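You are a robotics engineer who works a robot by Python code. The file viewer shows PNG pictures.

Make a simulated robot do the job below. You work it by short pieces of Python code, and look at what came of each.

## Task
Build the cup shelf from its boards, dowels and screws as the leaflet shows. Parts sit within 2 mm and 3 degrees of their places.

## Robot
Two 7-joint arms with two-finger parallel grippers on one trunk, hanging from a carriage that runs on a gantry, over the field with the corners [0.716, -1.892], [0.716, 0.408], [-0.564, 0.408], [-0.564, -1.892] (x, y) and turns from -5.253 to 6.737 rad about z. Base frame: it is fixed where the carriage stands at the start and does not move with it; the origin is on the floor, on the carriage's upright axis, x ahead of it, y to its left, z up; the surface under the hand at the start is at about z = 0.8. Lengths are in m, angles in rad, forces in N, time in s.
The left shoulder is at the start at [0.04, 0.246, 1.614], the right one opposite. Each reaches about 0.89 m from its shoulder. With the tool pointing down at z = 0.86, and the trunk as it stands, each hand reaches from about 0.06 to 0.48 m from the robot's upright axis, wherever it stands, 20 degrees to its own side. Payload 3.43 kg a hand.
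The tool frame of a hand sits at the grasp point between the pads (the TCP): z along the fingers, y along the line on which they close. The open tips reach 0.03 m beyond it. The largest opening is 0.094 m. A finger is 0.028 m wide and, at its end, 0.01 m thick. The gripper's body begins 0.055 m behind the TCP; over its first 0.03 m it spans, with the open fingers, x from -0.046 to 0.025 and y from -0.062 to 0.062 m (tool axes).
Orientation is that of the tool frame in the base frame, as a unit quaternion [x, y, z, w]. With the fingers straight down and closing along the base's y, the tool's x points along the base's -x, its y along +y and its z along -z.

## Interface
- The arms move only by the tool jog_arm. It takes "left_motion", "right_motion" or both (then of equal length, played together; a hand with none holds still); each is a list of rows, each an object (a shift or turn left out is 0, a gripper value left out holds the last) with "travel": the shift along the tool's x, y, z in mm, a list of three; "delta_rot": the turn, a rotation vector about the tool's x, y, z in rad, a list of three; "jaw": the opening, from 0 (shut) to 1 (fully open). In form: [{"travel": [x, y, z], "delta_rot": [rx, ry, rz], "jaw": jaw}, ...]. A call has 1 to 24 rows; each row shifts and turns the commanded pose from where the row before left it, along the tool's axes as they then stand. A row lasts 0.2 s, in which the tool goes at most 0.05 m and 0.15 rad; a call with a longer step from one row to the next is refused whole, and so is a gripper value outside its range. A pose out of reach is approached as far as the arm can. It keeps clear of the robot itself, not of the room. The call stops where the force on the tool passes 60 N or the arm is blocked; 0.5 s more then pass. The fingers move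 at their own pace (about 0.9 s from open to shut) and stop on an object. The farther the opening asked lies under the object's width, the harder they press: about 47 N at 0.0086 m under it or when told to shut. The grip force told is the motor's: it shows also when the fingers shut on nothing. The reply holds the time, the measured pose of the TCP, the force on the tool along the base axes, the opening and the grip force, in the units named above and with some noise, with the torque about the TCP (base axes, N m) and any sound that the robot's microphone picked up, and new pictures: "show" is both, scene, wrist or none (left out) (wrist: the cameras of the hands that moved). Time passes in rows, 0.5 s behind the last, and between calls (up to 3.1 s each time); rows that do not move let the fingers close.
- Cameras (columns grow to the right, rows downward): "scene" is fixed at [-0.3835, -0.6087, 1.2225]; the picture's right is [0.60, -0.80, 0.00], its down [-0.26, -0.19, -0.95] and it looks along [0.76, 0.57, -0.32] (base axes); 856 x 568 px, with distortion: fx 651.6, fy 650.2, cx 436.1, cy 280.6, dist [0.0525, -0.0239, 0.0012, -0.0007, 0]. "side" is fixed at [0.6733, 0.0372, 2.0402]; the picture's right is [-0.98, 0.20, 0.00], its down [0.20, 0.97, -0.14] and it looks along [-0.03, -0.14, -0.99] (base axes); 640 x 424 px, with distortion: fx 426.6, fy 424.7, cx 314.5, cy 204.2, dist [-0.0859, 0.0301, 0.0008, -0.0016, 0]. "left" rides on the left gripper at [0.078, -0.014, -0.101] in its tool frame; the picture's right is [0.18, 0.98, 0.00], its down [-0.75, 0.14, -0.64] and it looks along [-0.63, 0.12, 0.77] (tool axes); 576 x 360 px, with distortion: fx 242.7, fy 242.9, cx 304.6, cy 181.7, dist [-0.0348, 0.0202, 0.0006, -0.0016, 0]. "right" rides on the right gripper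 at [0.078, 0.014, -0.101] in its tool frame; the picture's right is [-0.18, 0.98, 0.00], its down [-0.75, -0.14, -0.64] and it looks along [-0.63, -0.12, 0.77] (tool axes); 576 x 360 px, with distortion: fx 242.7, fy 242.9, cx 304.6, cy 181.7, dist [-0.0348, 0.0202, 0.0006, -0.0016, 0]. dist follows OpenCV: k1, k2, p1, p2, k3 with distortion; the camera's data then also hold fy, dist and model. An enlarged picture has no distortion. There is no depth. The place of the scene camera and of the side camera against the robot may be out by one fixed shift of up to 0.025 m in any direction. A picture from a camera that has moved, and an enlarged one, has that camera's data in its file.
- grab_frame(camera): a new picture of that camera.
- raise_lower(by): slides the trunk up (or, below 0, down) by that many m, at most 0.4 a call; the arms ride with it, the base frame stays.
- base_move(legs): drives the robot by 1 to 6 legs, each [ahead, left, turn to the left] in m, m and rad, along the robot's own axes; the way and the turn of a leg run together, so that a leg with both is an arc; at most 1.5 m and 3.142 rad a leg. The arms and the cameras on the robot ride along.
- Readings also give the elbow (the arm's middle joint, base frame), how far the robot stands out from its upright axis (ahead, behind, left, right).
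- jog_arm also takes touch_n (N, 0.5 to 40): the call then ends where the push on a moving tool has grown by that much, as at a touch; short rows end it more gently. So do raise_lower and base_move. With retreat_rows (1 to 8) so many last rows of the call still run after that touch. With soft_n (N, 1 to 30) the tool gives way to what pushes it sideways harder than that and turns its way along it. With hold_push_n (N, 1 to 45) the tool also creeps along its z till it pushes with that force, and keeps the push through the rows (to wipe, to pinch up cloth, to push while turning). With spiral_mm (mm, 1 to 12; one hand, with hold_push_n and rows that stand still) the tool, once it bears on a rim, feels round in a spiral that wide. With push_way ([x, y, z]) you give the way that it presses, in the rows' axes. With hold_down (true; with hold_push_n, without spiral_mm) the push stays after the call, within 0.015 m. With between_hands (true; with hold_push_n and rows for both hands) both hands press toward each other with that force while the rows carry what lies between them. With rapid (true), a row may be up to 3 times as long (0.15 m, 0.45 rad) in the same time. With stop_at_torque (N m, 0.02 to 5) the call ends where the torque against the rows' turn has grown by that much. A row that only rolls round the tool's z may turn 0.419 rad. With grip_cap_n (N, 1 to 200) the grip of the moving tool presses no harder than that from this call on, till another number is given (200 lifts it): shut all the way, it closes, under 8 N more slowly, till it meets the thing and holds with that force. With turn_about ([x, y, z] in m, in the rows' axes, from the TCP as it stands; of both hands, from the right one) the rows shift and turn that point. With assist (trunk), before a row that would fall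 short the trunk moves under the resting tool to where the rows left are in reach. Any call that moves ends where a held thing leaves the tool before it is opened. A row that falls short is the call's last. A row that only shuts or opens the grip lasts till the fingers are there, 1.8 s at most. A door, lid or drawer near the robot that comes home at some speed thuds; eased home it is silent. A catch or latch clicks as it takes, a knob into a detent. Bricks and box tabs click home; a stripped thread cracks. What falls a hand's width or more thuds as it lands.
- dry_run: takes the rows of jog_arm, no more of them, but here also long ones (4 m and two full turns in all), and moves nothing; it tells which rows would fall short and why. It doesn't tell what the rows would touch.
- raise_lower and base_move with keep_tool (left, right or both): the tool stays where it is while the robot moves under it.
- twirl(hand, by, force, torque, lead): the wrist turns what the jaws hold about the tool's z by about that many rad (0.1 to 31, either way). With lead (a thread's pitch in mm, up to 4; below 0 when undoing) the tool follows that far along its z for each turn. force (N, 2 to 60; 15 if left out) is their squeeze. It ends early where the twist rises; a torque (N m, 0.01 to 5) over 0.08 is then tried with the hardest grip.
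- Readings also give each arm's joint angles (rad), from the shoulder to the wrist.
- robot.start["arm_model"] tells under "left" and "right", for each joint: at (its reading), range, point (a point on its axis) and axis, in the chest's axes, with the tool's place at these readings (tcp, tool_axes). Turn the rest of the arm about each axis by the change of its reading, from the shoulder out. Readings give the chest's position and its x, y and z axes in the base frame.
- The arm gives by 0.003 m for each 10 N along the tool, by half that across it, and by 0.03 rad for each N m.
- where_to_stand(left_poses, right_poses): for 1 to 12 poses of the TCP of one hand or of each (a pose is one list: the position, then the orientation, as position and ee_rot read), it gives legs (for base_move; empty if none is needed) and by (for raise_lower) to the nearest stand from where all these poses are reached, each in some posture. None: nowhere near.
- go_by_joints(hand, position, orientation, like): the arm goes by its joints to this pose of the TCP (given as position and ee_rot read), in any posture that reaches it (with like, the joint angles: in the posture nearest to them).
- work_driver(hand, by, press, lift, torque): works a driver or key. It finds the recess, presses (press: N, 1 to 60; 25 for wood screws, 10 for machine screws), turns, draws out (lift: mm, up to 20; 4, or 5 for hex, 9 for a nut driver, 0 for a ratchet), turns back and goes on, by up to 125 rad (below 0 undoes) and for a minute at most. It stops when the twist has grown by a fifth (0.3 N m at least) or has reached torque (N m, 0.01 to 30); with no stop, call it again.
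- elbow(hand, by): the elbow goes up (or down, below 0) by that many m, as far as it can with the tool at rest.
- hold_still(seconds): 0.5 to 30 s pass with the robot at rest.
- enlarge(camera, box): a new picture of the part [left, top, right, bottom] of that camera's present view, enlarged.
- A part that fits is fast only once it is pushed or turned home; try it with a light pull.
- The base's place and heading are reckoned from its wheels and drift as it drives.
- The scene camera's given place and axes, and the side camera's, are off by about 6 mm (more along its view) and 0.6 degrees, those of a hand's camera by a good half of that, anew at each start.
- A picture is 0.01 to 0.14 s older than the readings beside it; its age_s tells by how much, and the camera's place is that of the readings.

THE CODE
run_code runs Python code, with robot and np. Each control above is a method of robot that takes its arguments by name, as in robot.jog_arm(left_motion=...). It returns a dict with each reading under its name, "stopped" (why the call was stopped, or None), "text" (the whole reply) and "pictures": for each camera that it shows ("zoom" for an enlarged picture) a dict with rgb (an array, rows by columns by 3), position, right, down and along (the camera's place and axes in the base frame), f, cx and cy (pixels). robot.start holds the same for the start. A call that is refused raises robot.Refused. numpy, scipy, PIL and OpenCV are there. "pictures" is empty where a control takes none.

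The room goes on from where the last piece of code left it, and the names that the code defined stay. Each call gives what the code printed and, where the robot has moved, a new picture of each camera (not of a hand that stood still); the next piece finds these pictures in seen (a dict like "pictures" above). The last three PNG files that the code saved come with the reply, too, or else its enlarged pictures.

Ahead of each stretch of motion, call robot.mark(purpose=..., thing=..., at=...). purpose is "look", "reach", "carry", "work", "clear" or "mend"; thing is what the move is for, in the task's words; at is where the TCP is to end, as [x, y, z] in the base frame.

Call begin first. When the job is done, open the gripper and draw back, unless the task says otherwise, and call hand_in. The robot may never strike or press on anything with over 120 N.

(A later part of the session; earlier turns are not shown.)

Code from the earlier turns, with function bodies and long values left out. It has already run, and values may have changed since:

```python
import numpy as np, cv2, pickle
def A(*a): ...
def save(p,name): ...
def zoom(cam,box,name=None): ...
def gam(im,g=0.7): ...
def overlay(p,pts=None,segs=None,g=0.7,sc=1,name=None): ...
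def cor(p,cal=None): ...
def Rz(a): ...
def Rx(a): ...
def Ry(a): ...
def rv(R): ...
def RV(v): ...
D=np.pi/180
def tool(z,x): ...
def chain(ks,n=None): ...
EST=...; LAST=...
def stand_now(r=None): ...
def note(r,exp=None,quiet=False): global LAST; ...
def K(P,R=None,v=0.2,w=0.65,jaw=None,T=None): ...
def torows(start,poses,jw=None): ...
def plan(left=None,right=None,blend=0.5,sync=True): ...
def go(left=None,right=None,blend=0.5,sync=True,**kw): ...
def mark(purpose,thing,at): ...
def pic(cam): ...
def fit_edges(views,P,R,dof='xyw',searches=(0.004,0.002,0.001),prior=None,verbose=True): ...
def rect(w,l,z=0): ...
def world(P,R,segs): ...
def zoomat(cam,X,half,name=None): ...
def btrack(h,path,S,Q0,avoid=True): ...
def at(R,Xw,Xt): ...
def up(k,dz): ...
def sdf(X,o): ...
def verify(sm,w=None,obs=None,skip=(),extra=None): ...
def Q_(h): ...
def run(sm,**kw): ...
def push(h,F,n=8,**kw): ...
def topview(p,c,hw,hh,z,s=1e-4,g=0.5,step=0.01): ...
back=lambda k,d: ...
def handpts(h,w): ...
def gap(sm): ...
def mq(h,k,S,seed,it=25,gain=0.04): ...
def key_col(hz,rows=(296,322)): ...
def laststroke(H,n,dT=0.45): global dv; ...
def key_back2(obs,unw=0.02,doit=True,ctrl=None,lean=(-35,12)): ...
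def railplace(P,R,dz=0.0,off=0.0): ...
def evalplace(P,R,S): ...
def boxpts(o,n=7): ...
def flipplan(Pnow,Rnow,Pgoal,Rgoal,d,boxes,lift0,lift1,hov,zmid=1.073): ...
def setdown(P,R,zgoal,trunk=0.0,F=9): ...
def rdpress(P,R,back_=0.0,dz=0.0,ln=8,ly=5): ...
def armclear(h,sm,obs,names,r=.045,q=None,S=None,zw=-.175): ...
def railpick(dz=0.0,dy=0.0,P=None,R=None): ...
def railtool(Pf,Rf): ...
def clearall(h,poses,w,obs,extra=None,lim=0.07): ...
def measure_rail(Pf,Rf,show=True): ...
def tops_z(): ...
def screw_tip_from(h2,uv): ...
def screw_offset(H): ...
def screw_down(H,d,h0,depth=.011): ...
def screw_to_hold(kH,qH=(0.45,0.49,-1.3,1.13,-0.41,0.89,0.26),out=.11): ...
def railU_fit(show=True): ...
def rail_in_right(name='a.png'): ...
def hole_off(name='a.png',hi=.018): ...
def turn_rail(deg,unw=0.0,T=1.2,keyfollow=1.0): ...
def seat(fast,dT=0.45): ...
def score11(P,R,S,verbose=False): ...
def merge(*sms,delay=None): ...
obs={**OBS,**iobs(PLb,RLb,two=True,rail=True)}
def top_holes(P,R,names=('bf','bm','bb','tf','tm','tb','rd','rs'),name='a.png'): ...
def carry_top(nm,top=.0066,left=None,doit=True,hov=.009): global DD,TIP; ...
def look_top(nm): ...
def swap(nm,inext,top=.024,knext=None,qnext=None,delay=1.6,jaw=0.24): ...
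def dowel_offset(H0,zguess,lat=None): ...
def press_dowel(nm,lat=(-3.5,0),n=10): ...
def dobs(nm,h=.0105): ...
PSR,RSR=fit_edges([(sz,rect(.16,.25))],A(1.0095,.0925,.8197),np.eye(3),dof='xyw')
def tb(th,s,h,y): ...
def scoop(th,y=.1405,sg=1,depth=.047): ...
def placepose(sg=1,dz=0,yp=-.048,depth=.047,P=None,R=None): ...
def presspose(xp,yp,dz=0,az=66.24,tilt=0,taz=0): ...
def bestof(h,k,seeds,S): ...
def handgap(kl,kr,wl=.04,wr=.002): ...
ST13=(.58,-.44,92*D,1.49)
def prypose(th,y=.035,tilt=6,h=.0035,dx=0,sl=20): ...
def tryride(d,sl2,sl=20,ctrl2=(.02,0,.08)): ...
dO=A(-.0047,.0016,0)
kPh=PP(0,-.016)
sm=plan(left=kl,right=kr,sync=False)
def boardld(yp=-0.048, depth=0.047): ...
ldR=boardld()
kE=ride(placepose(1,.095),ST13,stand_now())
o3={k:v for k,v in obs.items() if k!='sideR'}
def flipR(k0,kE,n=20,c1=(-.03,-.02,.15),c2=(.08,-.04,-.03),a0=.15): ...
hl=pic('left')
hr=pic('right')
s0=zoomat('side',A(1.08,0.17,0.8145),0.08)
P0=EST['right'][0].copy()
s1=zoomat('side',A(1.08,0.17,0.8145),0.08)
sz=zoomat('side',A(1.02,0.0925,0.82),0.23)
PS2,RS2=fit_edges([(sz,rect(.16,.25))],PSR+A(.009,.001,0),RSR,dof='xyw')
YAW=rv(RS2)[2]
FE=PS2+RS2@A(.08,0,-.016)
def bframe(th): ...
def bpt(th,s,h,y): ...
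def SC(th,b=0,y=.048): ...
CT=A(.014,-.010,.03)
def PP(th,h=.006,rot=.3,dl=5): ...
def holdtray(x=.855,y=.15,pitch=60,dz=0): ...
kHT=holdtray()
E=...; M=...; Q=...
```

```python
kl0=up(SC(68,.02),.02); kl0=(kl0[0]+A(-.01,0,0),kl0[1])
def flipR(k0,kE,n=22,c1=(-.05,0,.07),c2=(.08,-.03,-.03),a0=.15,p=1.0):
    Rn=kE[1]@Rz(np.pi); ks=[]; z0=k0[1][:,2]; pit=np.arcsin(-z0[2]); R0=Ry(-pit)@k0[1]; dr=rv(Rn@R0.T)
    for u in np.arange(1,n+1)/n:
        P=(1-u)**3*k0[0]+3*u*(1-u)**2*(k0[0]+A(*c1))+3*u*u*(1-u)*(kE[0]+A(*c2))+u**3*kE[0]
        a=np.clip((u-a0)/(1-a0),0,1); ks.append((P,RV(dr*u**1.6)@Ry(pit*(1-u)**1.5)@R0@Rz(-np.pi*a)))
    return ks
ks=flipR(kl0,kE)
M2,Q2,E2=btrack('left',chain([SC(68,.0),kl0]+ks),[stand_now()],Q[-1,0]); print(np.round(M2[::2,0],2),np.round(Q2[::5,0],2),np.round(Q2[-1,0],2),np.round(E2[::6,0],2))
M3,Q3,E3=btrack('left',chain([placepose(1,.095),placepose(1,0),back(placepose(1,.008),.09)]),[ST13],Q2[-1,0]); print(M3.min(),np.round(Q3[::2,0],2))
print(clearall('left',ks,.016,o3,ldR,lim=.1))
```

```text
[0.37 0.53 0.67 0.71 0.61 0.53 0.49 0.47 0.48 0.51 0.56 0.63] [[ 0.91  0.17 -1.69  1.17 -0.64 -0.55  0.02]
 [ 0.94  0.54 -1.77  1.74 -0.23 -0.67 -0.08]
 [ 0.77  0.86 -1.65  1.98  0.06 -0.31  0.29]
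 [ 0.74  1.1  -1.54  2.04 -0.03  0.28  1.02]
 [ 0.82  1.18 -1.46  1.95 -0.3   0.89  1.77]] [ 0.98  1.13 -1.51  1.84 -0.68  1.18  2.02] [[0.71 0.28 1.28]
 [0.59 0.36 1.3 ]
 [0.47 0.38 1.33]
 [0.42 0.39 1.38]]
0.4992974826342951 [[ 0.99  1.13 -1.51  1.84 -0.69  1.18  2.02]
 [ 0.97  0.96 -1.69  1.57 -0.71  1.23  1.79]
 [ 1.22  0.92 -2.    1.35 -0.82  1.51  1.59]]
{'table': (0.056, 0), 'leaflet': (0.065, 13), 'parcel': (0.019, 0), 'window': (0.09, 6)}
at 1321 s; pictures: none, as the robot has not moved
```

```python
P0=EST['right'][0].copy()
sm=plan(left=[K(up(kHT,.018),v=0.1,w=0.55),K(up(kHT,.005),v=0.04)],right=[K(P0+A(-.0025,0,.0005),None,T=0.5),K(P0+A(-.002,0,.002),None,T=0.5)],sync=False)
verify(sm,obs=o3,w={'right':.002,'left':.04}); print(gap(sm),armclear('left',sm,obs,['leaflet']),clearall('left',sm['left'][0],.04,{'b':(PS2+dO-A(0,0,.008),RS2,A(.08,.125,.008))}))
mark('reach','tray',kHT[0]); r=run(sm)
mark('work','tray',kHT[0]); r=push('left',15,6,push_way=list(EST['left'][1].T@A(0,0,-1.)),hold_down=True)
print('tip corner',EST['left'][0]+EST['left'][1]@A(0,-.03,.03))
```

```text
left 10 rows; margin 0.44 at 0 q end [ 0.76  0.57 -2.    1.57  0.04 -0.62 -0.27] elbow z min 1.23
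     [(0.0092, 'tips', 'table', 9), (0.0324, 'cam', 'leaflet', 2), (0.0327, 'fingers', 'table', 9), (0.0336, 'tips', 'sideR', 9)]
right 10 rows; margin 0.66 at 3 q end [ 0.46  0.46 -1.52  1.51 -0.33 -0.87  0.98] elbow z min 1.21
     [(-0.0071, 'tips', 'sideR', 2), (0.0062, 'tips', 'table', 0), (0.017, 'fingers', 'sideR', 0), (0.0343, 'fingers', 'table', 0)]
(0.056, 0) (0.042, 'leaflet', 9) {'b': (0.037, 9)}
L [0.8614 0.1511 0.8502] F [0.6, -0.1, 1.1] T [-0.01, 0.01, 0.02] w 0.04 0.1 q [ 0.76  0.56 -2.02  1.57  0.04 -0.63 -0.26]  off [ 0.2 -1.   1.1] mm [-1.  0.  4.] mrad
R [0.9219 0.0392 0.841 ] F [0.0, 0.1, 0.4] T [-0.02, 0.01, 0.0] w 0.0001 35.6 q [ 0.46  0.46 -1.52  1.52 -0.34 -0.87  0.98]  off [-0.6  1.4 -0.8] mm [-1. -1. -0.] mrad
t 1324.1 stand [ 0.651 -0.13   0.69   1.492] stopped: None ["left joints allow a turn about the tool's z of: [3.142, -5.061]", "right joints allow a turn about the tool's z of: [3.491, -5.061]", 'stops so far: 2']
L [0.8607 0.1507 0.8444] F [-2.7, 1.0, 15.6] T [0.04, 0.28, -0.01] w 0.0396 0.1 q [ 0.76  0.55 -2.01  1.55  0.04 -0.62 -0.26] 
R [0.9215 0.0403 0.8405] F [-0.2, 0.0, 0.2] T [0.03, 0.0, -0.03] w 0.0001 34.9 q [ 0.46  0.46 -1.52  1.52 -0.34 -0.87  0.98] 
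t 1325.5 stand [ 0.651 -0.129  0.69   1.492] stopped: None ["left joints allow a turn about the tool's z of: [3.142, -5.061]", 'stops so far: 2']
tip corner [0.8495 0.1506 0.8035]
at 1326 s; pictures: scene, left, side
```

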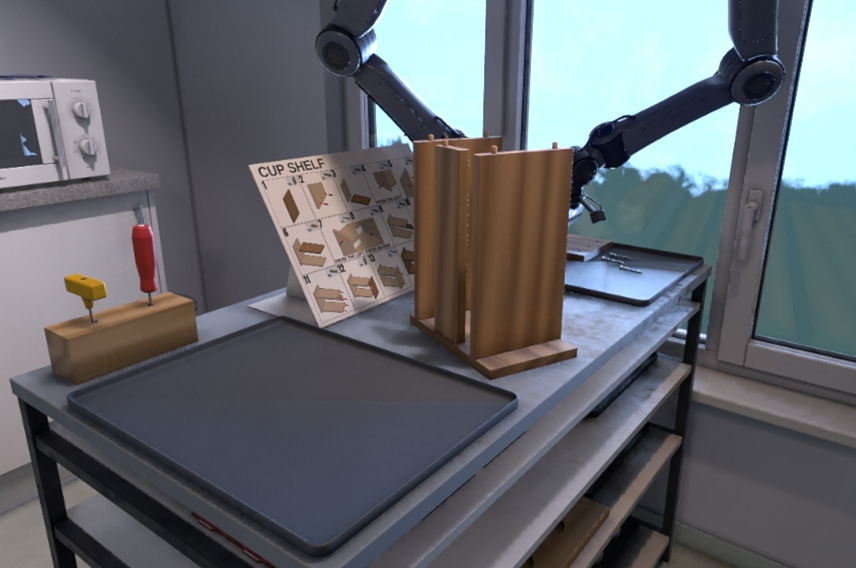

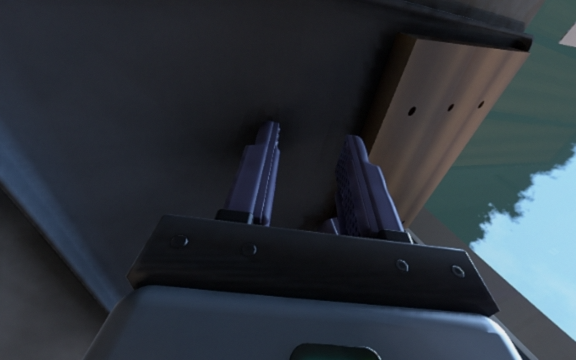

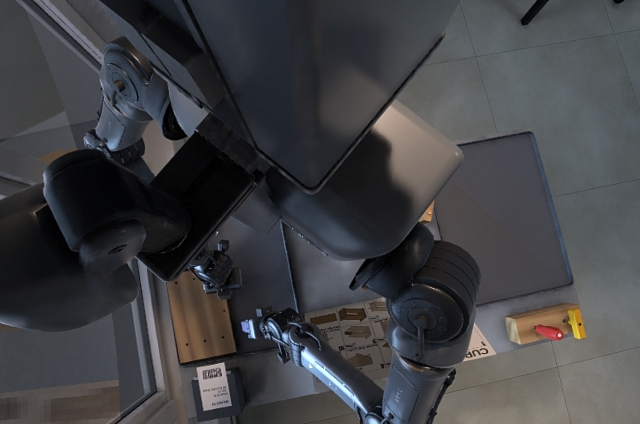

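```python
def pry(t0,t1,n,F,wdeg,still=0,rot=.2,tail=1):
    us=np.arange(1,n+1)/n; us=0.5*us+0.5*(3*us**2-2*us**3)
    ps=[PP(t0+(t1-t0)*u,rot=rot) for u in us]; rows=torows(PP(t0,rot=rot),ps)
    rows=[{}]*still+[{k:v for k,v in r_.items() if k!='jaw'} for r_ in rows]+[{}]*tail
    w=PP((t0+t1)/2,rot=rot)[1].T@(RS2@A(np.cos(wdeg*D),0,-np.sin(wdeg*D)))
    mark('work','right side',ps[-1][0]); r=note(robot.jog_arm(right_motion=rows,hold_push_n=F,push_way=[float(x) for x in w],hold_down=True))
    P,R=bframe(t1); c=EST['right'][0]+EST['right'][1]@CT
    print('contact in board frame mm',R.T@(c-P)*1e3,'F in board frame',R.T@np.array(r['right_wrist_force'])); return r
print(torows(PP(0),[PP(2),PP(4)]))
r=pry(0,14,8,9,7,still=5)
hl=pic('left'); P,R=bframe(14); overlay(cor(hl),segs=world(P+R@A(-.08,0,0),R,rect(.16,.25)+rect(.16,.25,.016)),sc=2,name='a.png')
```

```text
[{'travel': [-1.596, -0.835, -5.445], 'delta_rot': [-0.010018, -0.002234, 0.0033]}, {'travel': [-1.608, -0.968, -5.413], 'delta_rot': [-0.010026, -0.002236, 0.003275]}]
L [0.8635 0.1484 0.8452] F [1.5, -1.3, 14.4] T [0.07, 0.05, 0.07] w 0.0391 0.0 q [ 0.75  0.55 -2.01  1.55  0.05 -0.61 -0.26] 
R [0.9354 0.0375 0.8781] F [-8.3, 0.7, -0.8] T [-0.1, 0.29, 0.03] w 0.0001 34.8 q [ 0.45  0.54 -1.4   1.64 -0.5  -0.84  1.04] 
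t 1328.5 stand [ 0.65  -0.129  0.69   1.492] stopped: None ["right joints allow a turn about the tool's z of: [3.665, -5.061]", 'stops so far: 2']
contact in board frame mm [-152.1889  -61.4105    5.2163] F in board frame [-7.85    0.8126 -2.7817]
at 1329 s; pictures: scene, right, side, a.png
```

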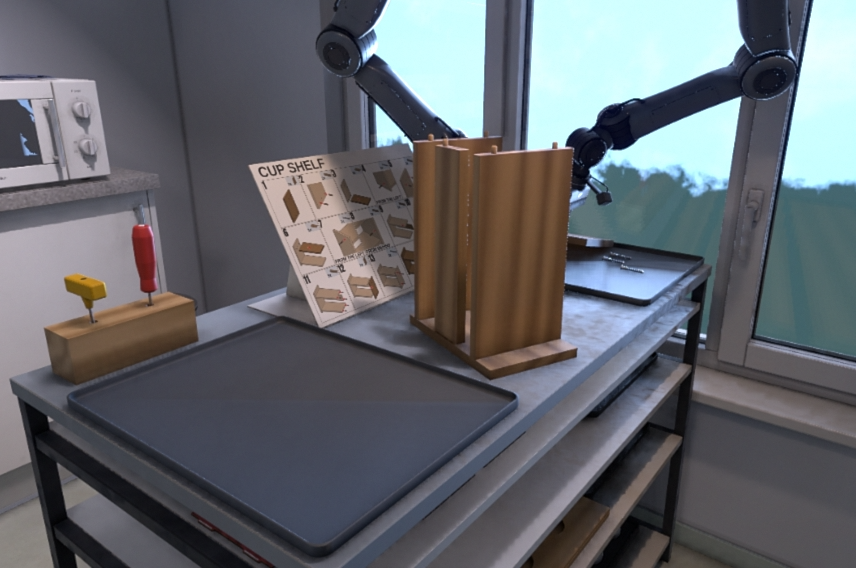

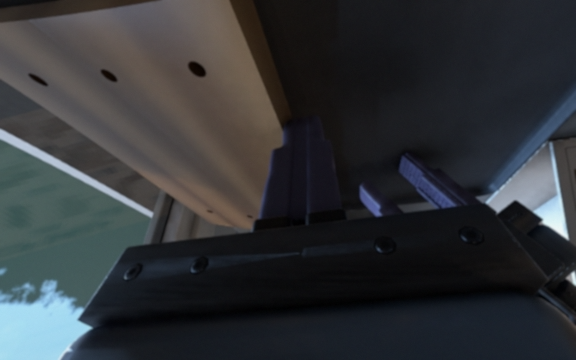

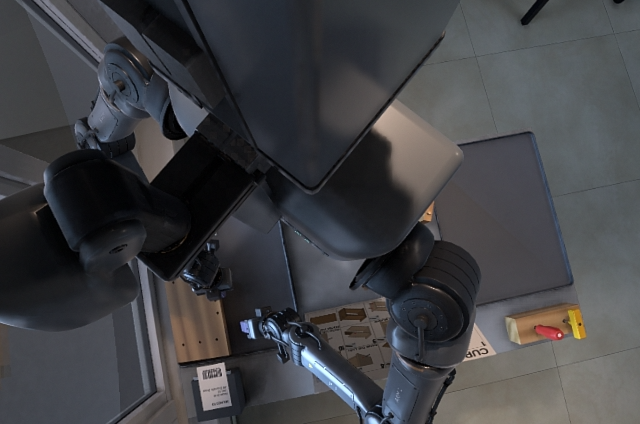

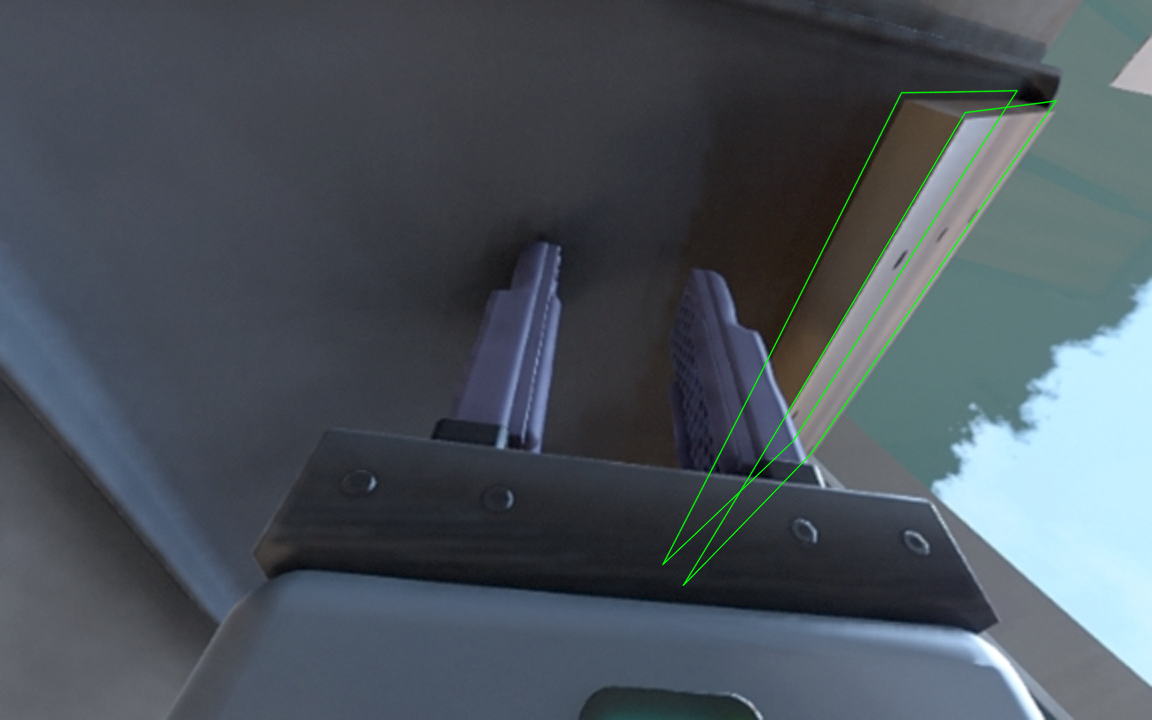

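```python
hz=zoom('right',[240,60,360,150]); hr=pic('right'); hl=pic('left')
P,R=bframe(14); Pc=P+R@A(-.08,0,.016)
segsR=[(A(-.08,-.12,0),A(-.08,-.075,0)),(A(-.08,-.12,-.016),A(-.08,-.075,-.016)),(A(-.075,-.125,0),A(.0,-.125,0)),(A(.08,-.1,0),A(.08,.1,0))]
Pf,Rf=fit_edges([(hr,segsR)],Pc+A(.006,0,0),R,dof='xyzw',searches=(0.004,0.002,0.001))
c=EST['right'][0]+EST['right'][1]@CT; print('corner in board',Rf.T@(c-Pf)*1e3)
overlay(cor(hz),[c],segs=world(Pf,Rf,segsR),sc=2,name='a.png')
sz=zoomat('side',A(0.95,0.05,0.8145),0.3); save(topview(cor(sz),A(.93,.0,0),.22,.28,.8145,s=6e-4,step=.05),'b.png')
```

```text
fit [1.0223 0.0955 0.8406] rpy [-0.   14.    0.03] n 99 inl 0.99 med px 0.46
corner in board [-74.8219 -62.1393 -13.5392]
at 1329 s; pictures: a.png, b.png
```

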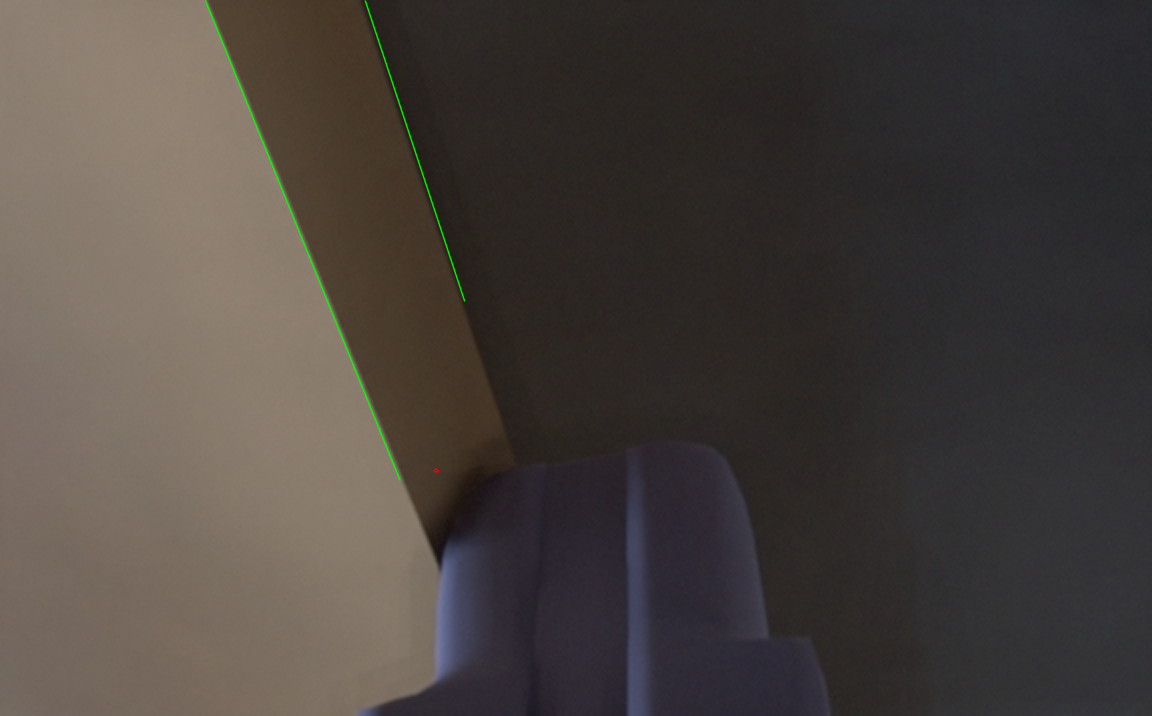

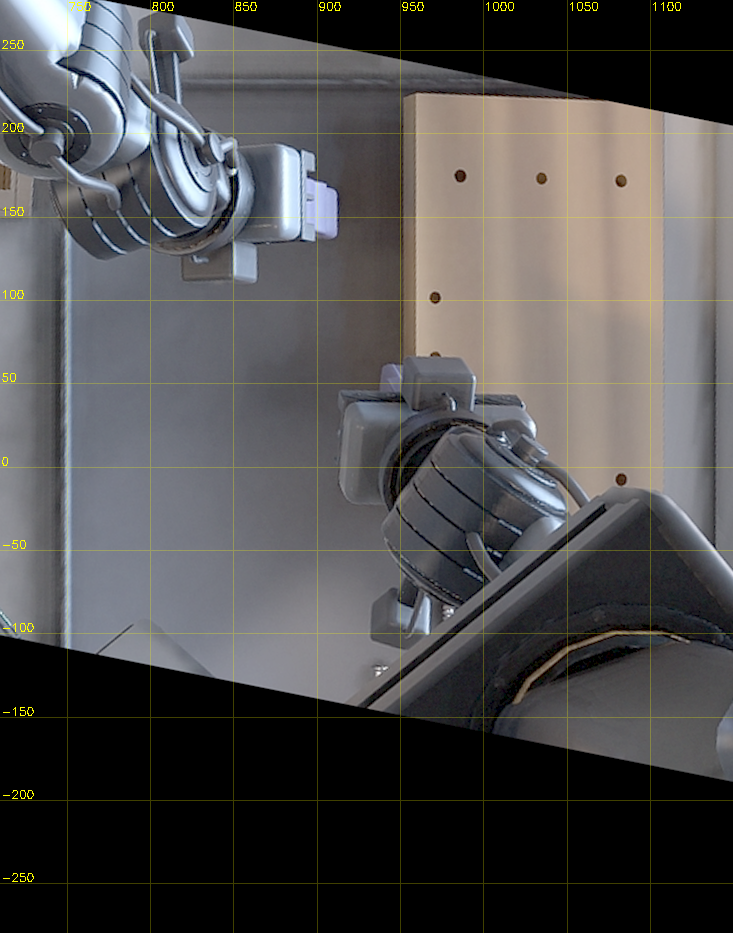

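```python
RS2=np.eye(3); FE=A(1.1034,.094,.8037)
r=pry(14,42,10,8,27,rot=.25,tail=0)
P,R=bframe(42); c=R.T@(EST['right'][0]+EST['right'][1]@CT-P); f=R.T@np.array(r['right_wrist_force'])
assert -.160<c[0]<-.146 and f[0]<-4.5
r=pry(42,66,8,6.5,56,rot=.25,tail=1)
hl=pic('left'); P,R=bframe(66); overlay(cor(hl),segs=world(P+R@A(-.08,0,0),R,rect(.16,.25)+rect(.16,.25,.016)),sc=2,name='a.png')
hz=zoom('right',[240,60,360,150]); save(gam(hz['rgb']),'b.png')
```

```text
L [0.8639 0.1482 0.8452] F [1.1, -2.1, 14.5] T [0.02, 0.1, 0.02] w 0.0391 0.1 q [ 0.75  0.55 -2.01  1.55  0.05 -0.61 -0.26] 
R [0.9716 0.0367 0.95  ] F [-5.5, 1.0, 0.9] T [-0.01, 0.12, -0.03] w 0.0001 34.9 q [ 0.48  0.65 -1.2   1.8  -0.84 -0.73  1.25] 
t 1330.9 stand [ 0.651 -0.129  0.69   1.492] stopped: None ["right joints allow a turn about the tool's z of: [3.316, -4.887]", 'stops so far: 2']
contact in board frame mm [-157.1632  -61.9562   10.0572] F in board frame [-4.6895  1.     -3.0114]
L [0.8638 0.1482 0.8452] F [-1.0, -1.7, 16.0] T [-0.01, 0.19, 0.09] w 0.0394 0.1 q [ 0.75  0.55 -2.01  1.55  0.04 -0.62 -0.26] 
R [1.0315 0.0356 0.9825] F [-0.3, 0.6, -1.2] T [0.01, -0.04, 0.0] w 0.0001 35.5 q [ 0.56  0.72 -1.09  1.75 -0.98 -0.49  1.27] 
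t 1333.1 stand [ 0.651 -0.129  0.69   1.492] stopped: None ["right joints allow a turn about the tool's z of: [2.094, -4.887]", 'stops so far: 2']
contact in board frame mm [-151.7659  -62.0578   14.4322] F in board frame [ 0.9742  0.6    -0.7621]
at 1333 s; pictures: scene, right, side, a.png, b.png
```

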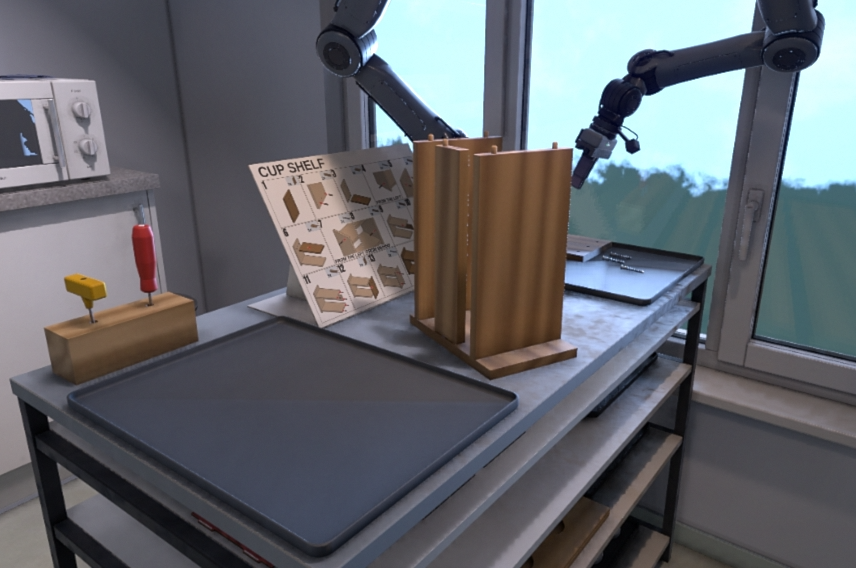

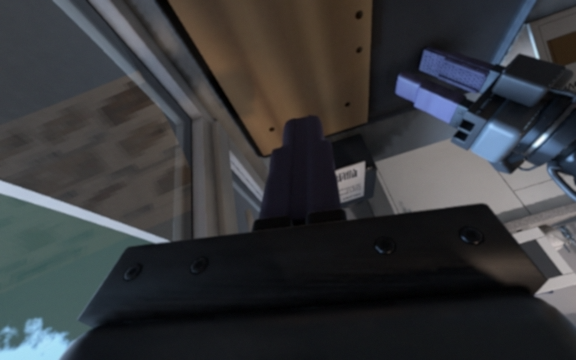

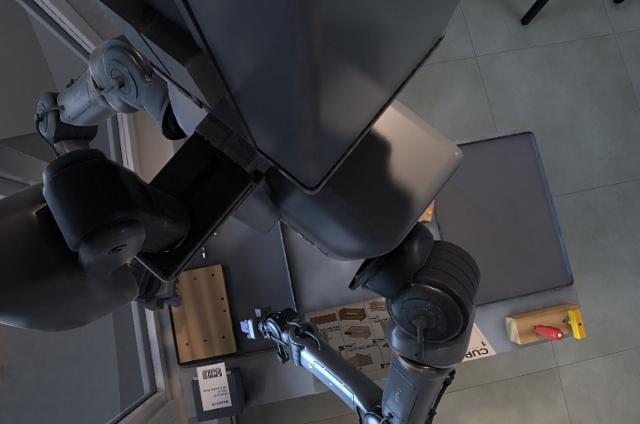

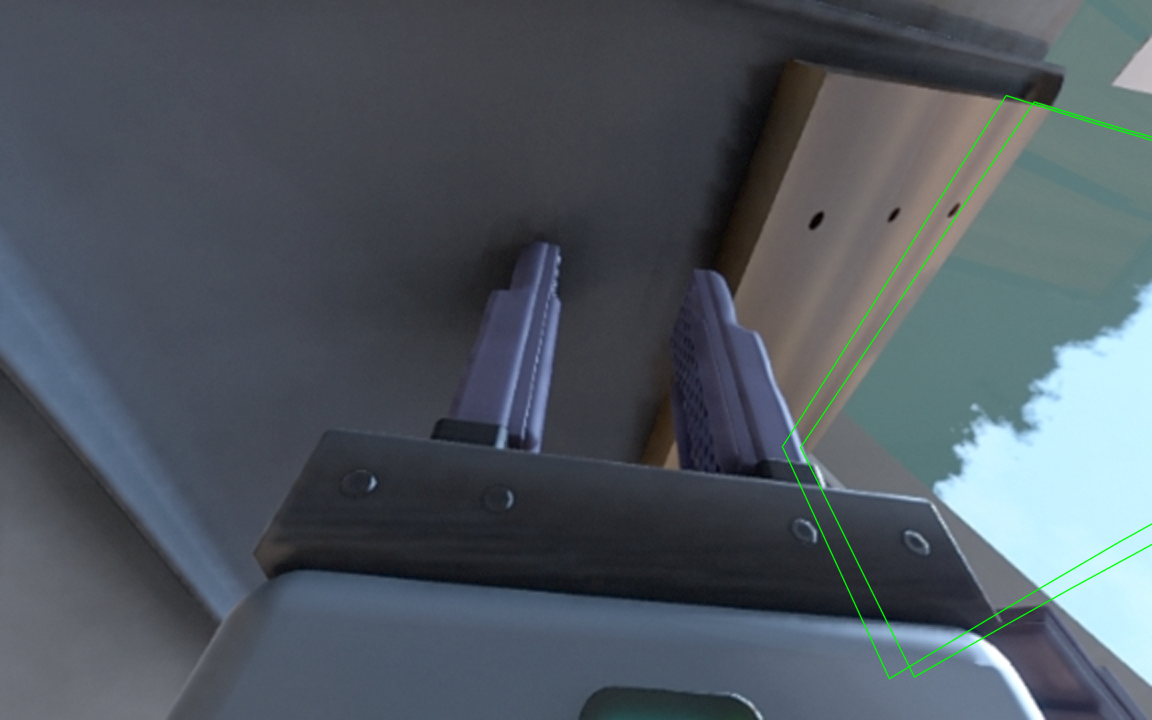

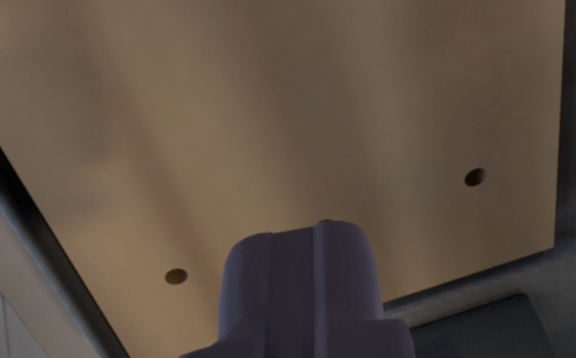

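```python
print([l for l in r['text'].split('\n') if 'sound' in l.lower() or 'thud' in l.lower() or 'mean' in l.lower() or 'push' in l.lower()])
sz=zoomat('side',A(1.02,0.0925,0.82),0.23)
PS2,RS2=fit_edges([(sz,rect(.16,.25))],A(1.014,.094,.8197),np.eye(3),dof='xyw',searches=(.008,.004,.002,.001))
overlay(cor(sz),segs=world(PS2,RS2,rect(.16,.25)),name='a.png')
hr=pic('right'); Pm,Rm=fit_edges([(hr,rect(.16,.25))],PS2+dO,RS2,dof='xyw',searches=(0.005,0.002,0.001)); print('right cam - side cam',(Pm-PS2)*1e3)
hl=pic('left'); Pl,Rl=fit_edges([(hl,[(A(-.08,.06,0),A(-.08,.12,0)),(A(-.08,.06,-.016),A(-.08,.12,-.016)),(A(-.075,.125,0),A(.07,.125,0))])],PS2+dO,RS2,dof='xy',searches=(0.005,0.002,0.001)); print('left cam - side cam',(Pl-PS2)*1e3)
s1=zoomat('side',A(1.08,0.17,0.8145),0.08); save(topview(cor(s1),A(1.08,0.19,0),.04,.05,.8145,s=2e-4),'b.png')
c2=zoomat('scene',A(1.0,-0.06,0.81),0.08); save(gam(c2['rgb']),'c.png')
```

```text
[]
fit [1.0168 0.0934 0.8197] rpy [ 0.    0.   -0.03] n 112 inl 0.64 med px 0.34
fit [1.0138 0.0949 0.8197] rpy [0.   0.   0.02] n 69 inl 0.68 med px 0.34
right cam - side cam [-2.9916  1.4836  0.    ]
fit [1.0144 0.0954 0.8197] rpy [ 0.    0.   -0.03] n 92 inl 0.93 med px 0.34
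left cam - side cam [-2.3938  1.9213  0.    ]
at 1333 s; pictures: a.png, b.png, c.png
```

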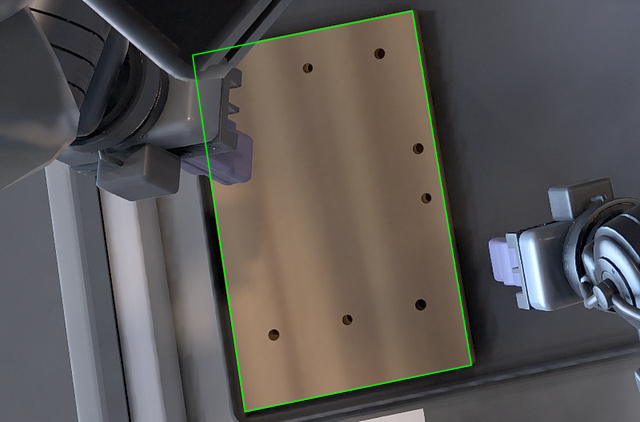

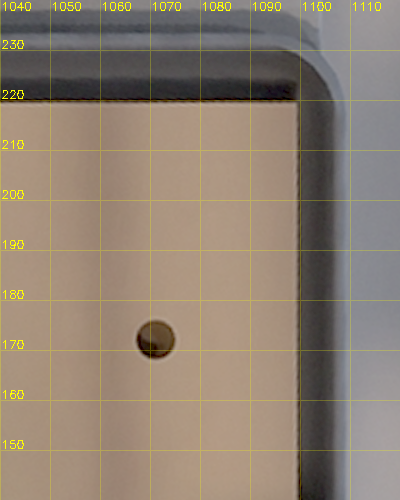

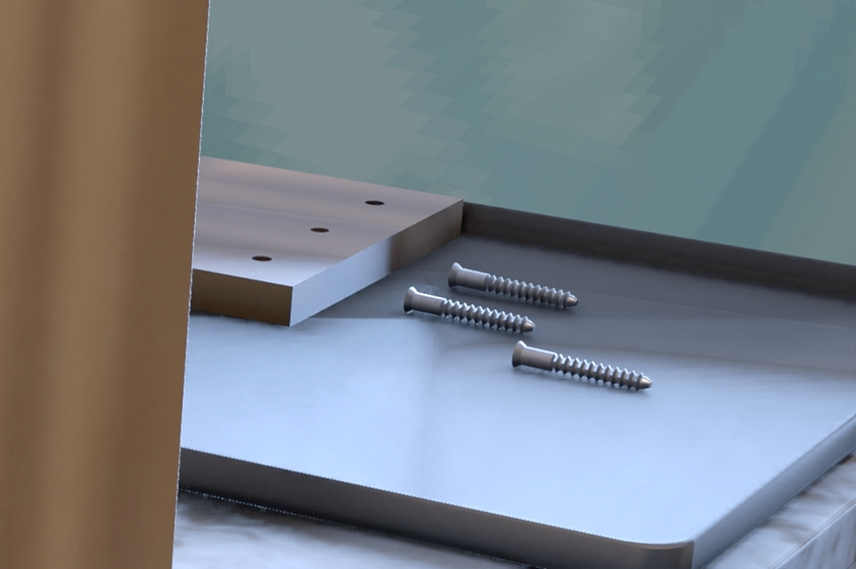

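```python
dO=A(-.0028,.0017,0); RS2=np.eye(3); FE=A(1.1045,.0934,.8037)
def bbox(th): P,R=bframe(th); return (P+R@A(-.08,0,.008),R,A(.08,.125,.008))
CL=A(0,-.02,.03)
def LP(th,dx=0,h=.0098,phi=35):
    R=tool(A(np.cos(phi*D),0,-np.sin(phi*D)),A(0,1,0)); return at(R,bpt(th,.16,h,.048)+A(dx,0,0),CL)
def anchor(al=10,y=-.075,gapx=.003,dz=0,sl=17):
    t=al*D; R=Rx(sl*D)@tool(A(np.sin(t),0,-np.cos(t)),A(0,-1,0))
    k=at(R,bpt(0,.16,0,y)+A(0,0,dz),A(.014,.010,.03)); f=k[0]+R@A(.014,-.010,.03)
    return (k[0]+A(bpt(0,.16,0,y)[0]-gapx-f[0],0,0),R)
for al in (8,12,15):
    kA=anchor(al); out=[]
    for th in (0,5,10,15,21):
        out.append(round(float(sdf(np.vstack(list(handpts('right',0).values()))@kA[1].T+kA[0],bbox(th)).min()),4))
    w=0
    while sdf(np.vstack([handpts('right',w)[k] for k in('tips','fingers')])@kA[1].T+kA[0]+A(0,0,w/2*np.sin(al*D)),bbox(21)).min()>0.0003 and w<.09: w+=.001
    body=sdf(np.vstack([handpts('right',w)[k] for k in('body','wrist','cam')])@kA[1].T+kA[0]+A(0,0,w/2*np.sin(al*D)),bbox(21)).min()
    m,Q=mq('right',kA,np.array([stand_now()]),(.46,.46,-1.52,1.52,-.34,-.87,.98))
    print(al,out,'opening to touch',round(w,3),'body',body.round(3),'gap',[handgap(k,kA,wr=.04) for k in (LP(0,-.012),LP(21),SC(21,.087),SC(21))],m.round(2),np.round(Q[0],2))
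o4={k:obs[k] for k in ('table','leaflet','parcel','window','rimW')}
print(clearall('left',[LP(0,-.012),LP(21),SC(21,.087),SC(21)],.04,o4))
print(bpt(0,.16,0,0))
```

```text
8 [0.003, 0.0035, 0.0034, 0.005, 0.0112] opening to touch 0.022 body 0.013 gap [0.043, 0.047, 0.052, 0.043] [0.59] [ 0.36  0.49 -1.45  1.54 -0.22 -0.91  0.82]
12 [0.003, 0.0032, 0.0057, 0.0069, 0.0142] opening to touch 0.029 body 0.018 gap [0.042, 0.046, 0.049, 0.043] [0.57] [ 0.38  0.47 -1.53  1.54 -0.1  -0.98  0.78]
15 [0.003, 0.0028, 0.0074, 0.0085, 0.0165] opening to touch 0.031 body 0.021 gap [0.041, 0.045, 0.047, 0.043] [0.56] [ 0.4   0.46 -1.59  1.53 -0.   -1.02  0.76]
{'table': (0.006, 0), 'leaflet': (0.02, 2), 'parcel': (0.015, 3), 'rimW': (0.064, 3)}
[0.9417 0.0951 0.8037]
at 1333 s; pictures: none, as the robot has not moved
```

```python
kA=anchor(11)
mark('mend','right side',LP(0,-.012)[0])
F=np.array(LAST['left_wrist_force']); P,R=EST['left']; EST['left']=(P-A(0,0,F[2])*0.00025,R); Pr_,Rr_=EST['right']
r=go(left=[K(P+A(.004,0,.012),R,v=0.05)],right=[K(Pr_+A(-.012,0,-.004),Rr_,v=0.05)],blend=0.2,check=False)
sm=plan(left=[K(up(LP(0,-.02),.008),v=0.1,w=0.5),K(up(LP(0,-.014),.002),v=0.03)],right=[K(up(kA,.06),v=0.12,w=0.4),K(up(kA,.024),v=0.06)],sync=False)
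o5={**o4,'b':(A(1.014,.095,.8117),np.eye(3),A(.08,.125,.008))}
verify(sm,obs=o5,w={'right':.002,'left':.04}); print(gap(sm),armclear('left',sm,obs,['leaflet']))
assert gap(sm)[0]>.03
r=run(sm)
print('left low corner',EST['left'][0]+EST['left'][1]@A(0,-.03,.03),'pad edge',EST['left'][0]+EST['left'][1]@CL)
```

```text
L [0.8654 0.1506 0.8556] F [1.2, 0.5, 0.0] T [-0.01, -0.01, 0.0] w 0.0399 0.1 q [ 0.77  0.57 -2.    1.59  0.02 -0.64 -0.26]  off [-2.4  2.4 -1.6] mm [ 3.  3. -2.] mrad
R [1.02   0.0337 0.9767] F [0.7, 0.0, 0.5] T [-0.01, 0.03, 0.0] w 0.0001 34.6 q [ 0.54  0.71 -1.1   1.76 -0.96 -0.52  1.27]  off [ 0.5 -1.9 -1.8] mm [ 1. -1. -2.] mrad
t 1334.8 stand [ 0.651 -0.13   0.69   1.492] stopped: None ["left joints allow a turn about the tool's z of: [3.142, -5.061]", "right joints allow a turn about the tool's z of: [2.094, -4.887]", 'stops so far: 2']
left 11 rows; margin 0.46 at 5 q end [ 0.63  0.43 -2.1   1.29  0.65 -0.36 -0.46] elbow z min 1.22
     [(0.0018, 'tips', 'sideR', 8), (0.0063, 'tips', 'b', 8), (0.0078, 'tips', 'table', 8), (0.0209, 'fingers', 'table', 8)]
right 11 rows; margin 0.53 at 0 q end [ 0.46  0.51 -1.57  1.63 -0.23 -1.01  0.95] elbow z min 1.21
     [(0.0105, 'tips', 'sideR', 10), (0.0108, 'tips', 'b', 10), (0.028, 'tips', 'table', 10), (0.0392, 'fingers', 'sideR', 10)]
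(0.049, 10) (0.037, 'leaflet', 8)
L [0.9138 0.1427 0.849 ] F [0.0, 0.5, -0.2] T [-0.01, -0.02, -0.01] w 0.0399 0.0 q [ 0.62  0.44 -2.08  1.3   0.64 -0.34 -0.48]  off [-1.5 -0.7 -0.2] mm [-6.  0. -5.] mrad
R [0.9237 0.0239 0.8634] F [0.8, 0.6, 0.1] T [-0.01, 0.01, -0.01] w 0.0001 35.0 q [ 0.47  0.51 -1.58  1.63 -0.26 -1.    0.96]  off [ 0.5 -0.4  1.6] mm [-2.  6.  8.] mrad
t 1337.3 stand [ 0.652 -0.129  0.69   1.49 ] stopped: None ["left joints allow a turn about the tool's z of: [2.793, -5.061]", "right joints allow a turn about the tool's z of: [3.665, -5.061]", 'stops so far: 2']
left low corner [0.9212 0.1426 0.8072] pad edge [0.9269 0.1426 0.8154]
at 1337 s; pictures: scene, right, left, side
```

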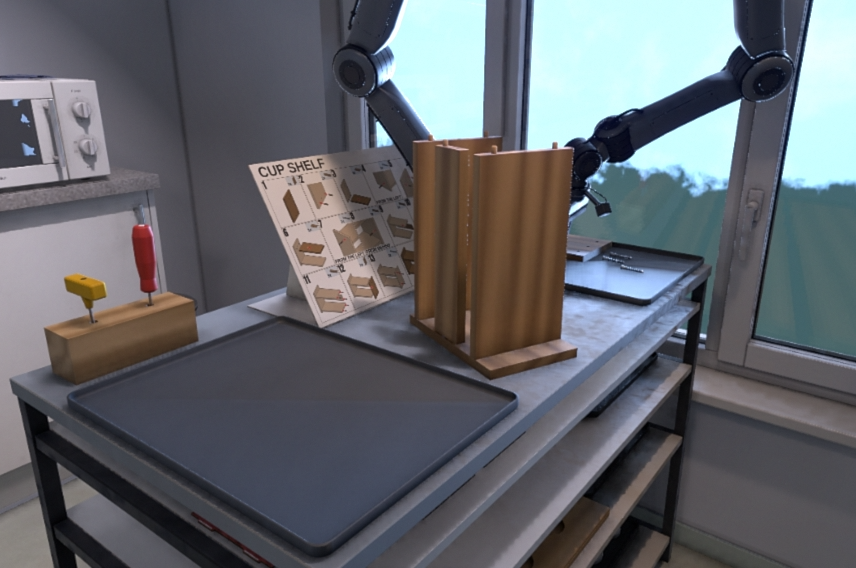

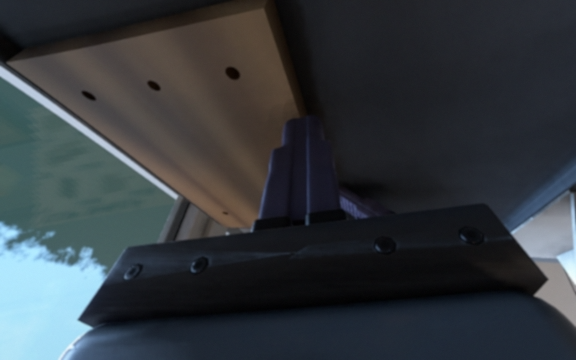

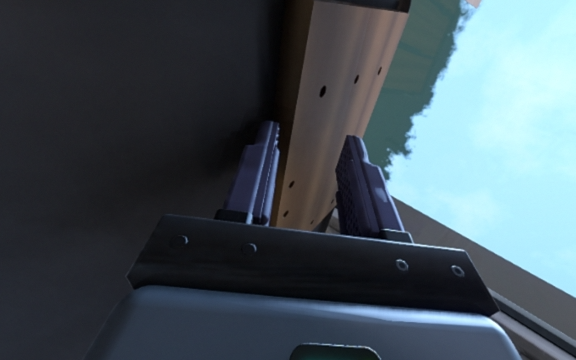

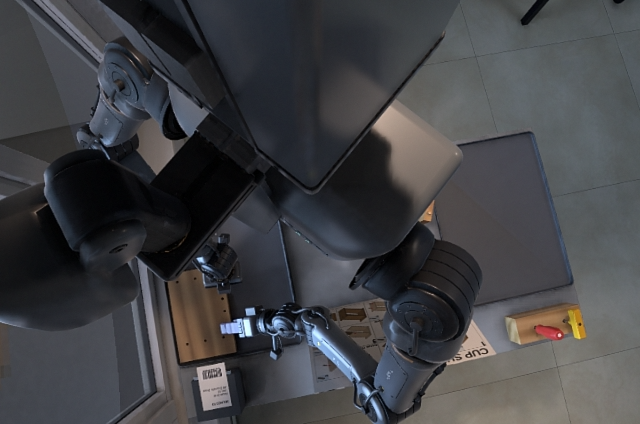

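```python
P0=EST['left'][0].copy(); mark('work','right side',P0+A(.0155,0,-.0024))
r=go(left=[K(P0+A(.005,0,-.0024),None,v=0.015),K(P0+A(.0155,0,-.0024),None,v=0.015)],blend=0.2,touch_n=5,check=False)
print('left low corner',EST['left'][0]+EST['left'][1]@A(0,-.03,.03),'pad edge',EST['left'][0]+EST['left'][1]@CL)
sz=zoomat('side',A(1.02,0.0925,0.82),0.23)
PS3,RS3=fit_edges([(sz,rect(.16,.25))],A(1.023,.094,.8197),np.eye(3),dof='xyw',searches=(.006,.003,.001))
hr=pic('right'); Pm,Rm=fit_edges([(hr,[(A(-.08,-.12,0),A(-.08,-.085,0)),(A(-.075,-.125,0),A(.07,-.125,0))])],PS3+dO,RS3,dof='xy',searches=(0.004,0.002,0.001))
print('board face at right finger',Pm+Rm@A(-.08,-.075,0),'right front corner',EST['right'][0]+EST['right'][1]@CT)
hz=zoom('left',[230,90,350,165]); save(gam(hz['rgb']),'a.png')
```

```text
L [0.9291 0.143  0.8466] F [-1.2, 0.4, -0.1] T [0.05, 0.04, 0.0] w 0.04 0.1 q [ 0.64  0.4  -2.09  1.25  0.61 -0.34 -0.44]  off [-0.4  0.5  0. ] mm [-0.  0. -1.] mrad
R [0.9236 0.024  0.8634] F [0.2, 0.1, 0.3] T [0.01, -0.01, -0.01] w 0.0001 35.5 q [ 0.47  0.51 -1.58  1.63 -0.25 -1.    0.96]  off [-0.3  0.2  0. ] mm [ 3. -0.  0.] mrad
t 1339.0 stand [ 0.652 -0.129  0.69   1.49 ] stopped: None ["left joints allow a turn about the tool's z of: [2.793, -5.061]", 'stops so far: 2']
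left low corner [0.9365 0.1428 0.8048] pad edge [0.9422 0.1428 0.813 ]
fit [1.0252 0.0923 0.8197] rpy [ 0.    0.   -1.26] n 108 inl 0.72 med px 0.18
fit [1.0208 0.0912 0.8197] rpy [ 0.    0.   -1.26] n 62 inl 1.0 med px 0.09
board face at right finger [0.9392 0.018  0.8197] right front corner [0.9389 0.0188 0.8329]
at 1339 s; pictures: scene, left, side, a.png
```

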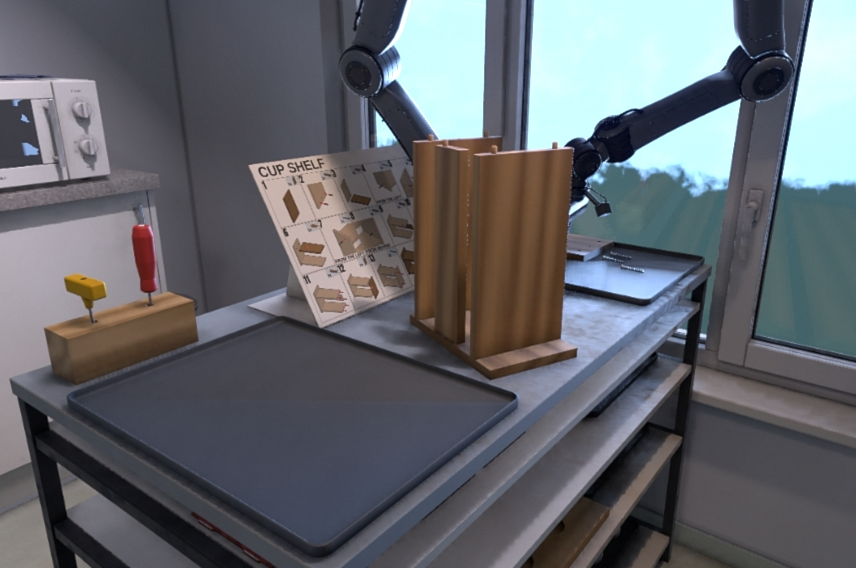

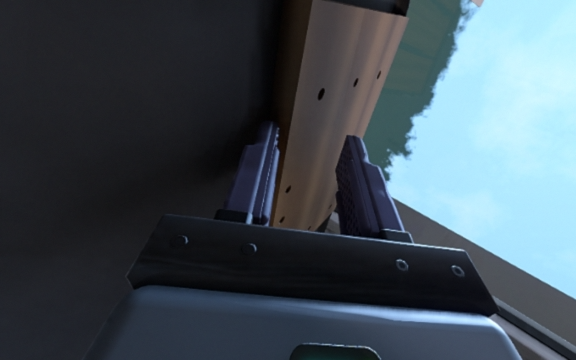

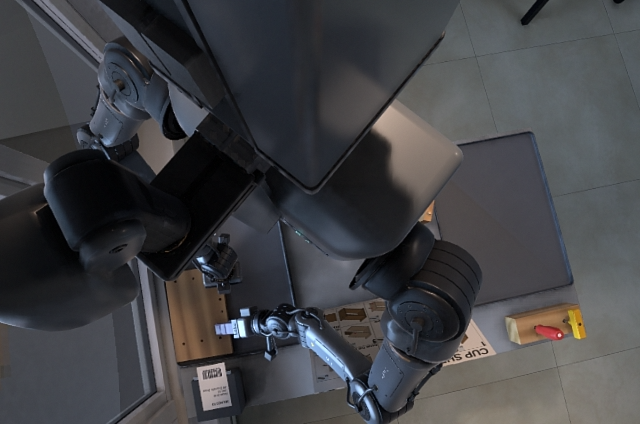

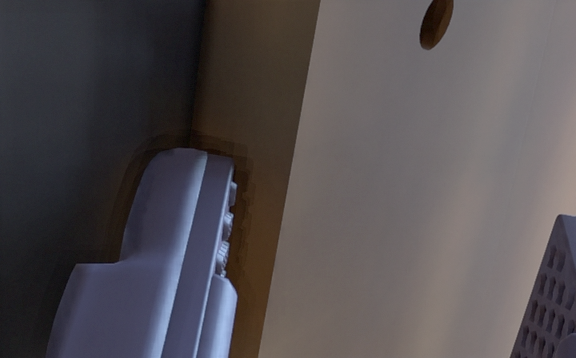

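```python
P,R=EST['right']; low=P+R@A(.014,.010,.03); print(low)
mark('work','tray',P+A(-.003,0,.8037-low[2]))
r=go(right=[K(P+A(-.003,0,-.008),R,v=0.03),K(P+A(-.003,0,.8037+.004-low[2]),R,v=0.025)],blend=0.2,touch_n=4,check=False)
assert not r['stopped']
r=push('right',24,6,push_way=[float(x) for x in EST['right'][1].T@A(0,0,-1.)],hold_down=True)
print('low corner',EST['right'][0]+EST['right'][1]@A(.014,.010,.03),'front corner',EST['right'][0]+EST['right'][1]@CT)
hz=zoom('right',[240,60,360,150]); save(gam(hz['rgb']),'a.png')
```

```text
[0.9193 0.0197 0.8293]
L [0.9292 0.143  0.8466] F [-0.7, 0.0, -0.4] T [0.0, 0.02, -0.01] w 0.0399 0.5 q [ 0.64  0.4  -2.09  1.25  0.62 -0.34 -0.44]  off [0.1 0.1 0. ] mm [-3. -1. -1.] mrad
R [0.9199 0.0242 0.8414] F [-0.1, 0.4, 0.2] T [0.01, -0.01, 0.0] w 0.0001 35.2 q [ 0.47  0.48 -1.61  1.55 -0.2  -0.96  0.94]  off [-1.3  0.4 -0.7] mm [ 0. -1. -2.] mrad
t 1340.5 stand [ 0.652 -0.129  0.69   1.49 ] stopped: None ["right joints allow a turn about the tool's z of: [3.665, -5.061]", 'stops so far: 2']
L [0.9294 0.1431 0.8456] F [-3.2, 0.4, 2.1] T [0.03, 0.07, -0.02] w 0.0399 0.1 q [ 0.64  0.41 -2.09  1.25  0.61 -0.34 -0.44] 
R [0.9199 0.025  0.8376] F [1.9, -4.0, 22.6] T [-0.22, 0.02, 0.06] w 0.0001 35.5 q [ 0.46  0.47 -1.61  1.54 -0.19 -0.95  0.93] 
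t 1341.9 stand [ 0.652 -0.129  0.69   1.49 ] stopped: None ["right joints allow a turn about the tool's z of: [3.491, -5.061]", 'stops so far: 2']
low corner [0.9157 0.0207 0.8035] front corner [0.9353 0.0197 0.8071]
at 1342 s; pictures: scene, right, side, a.png
```

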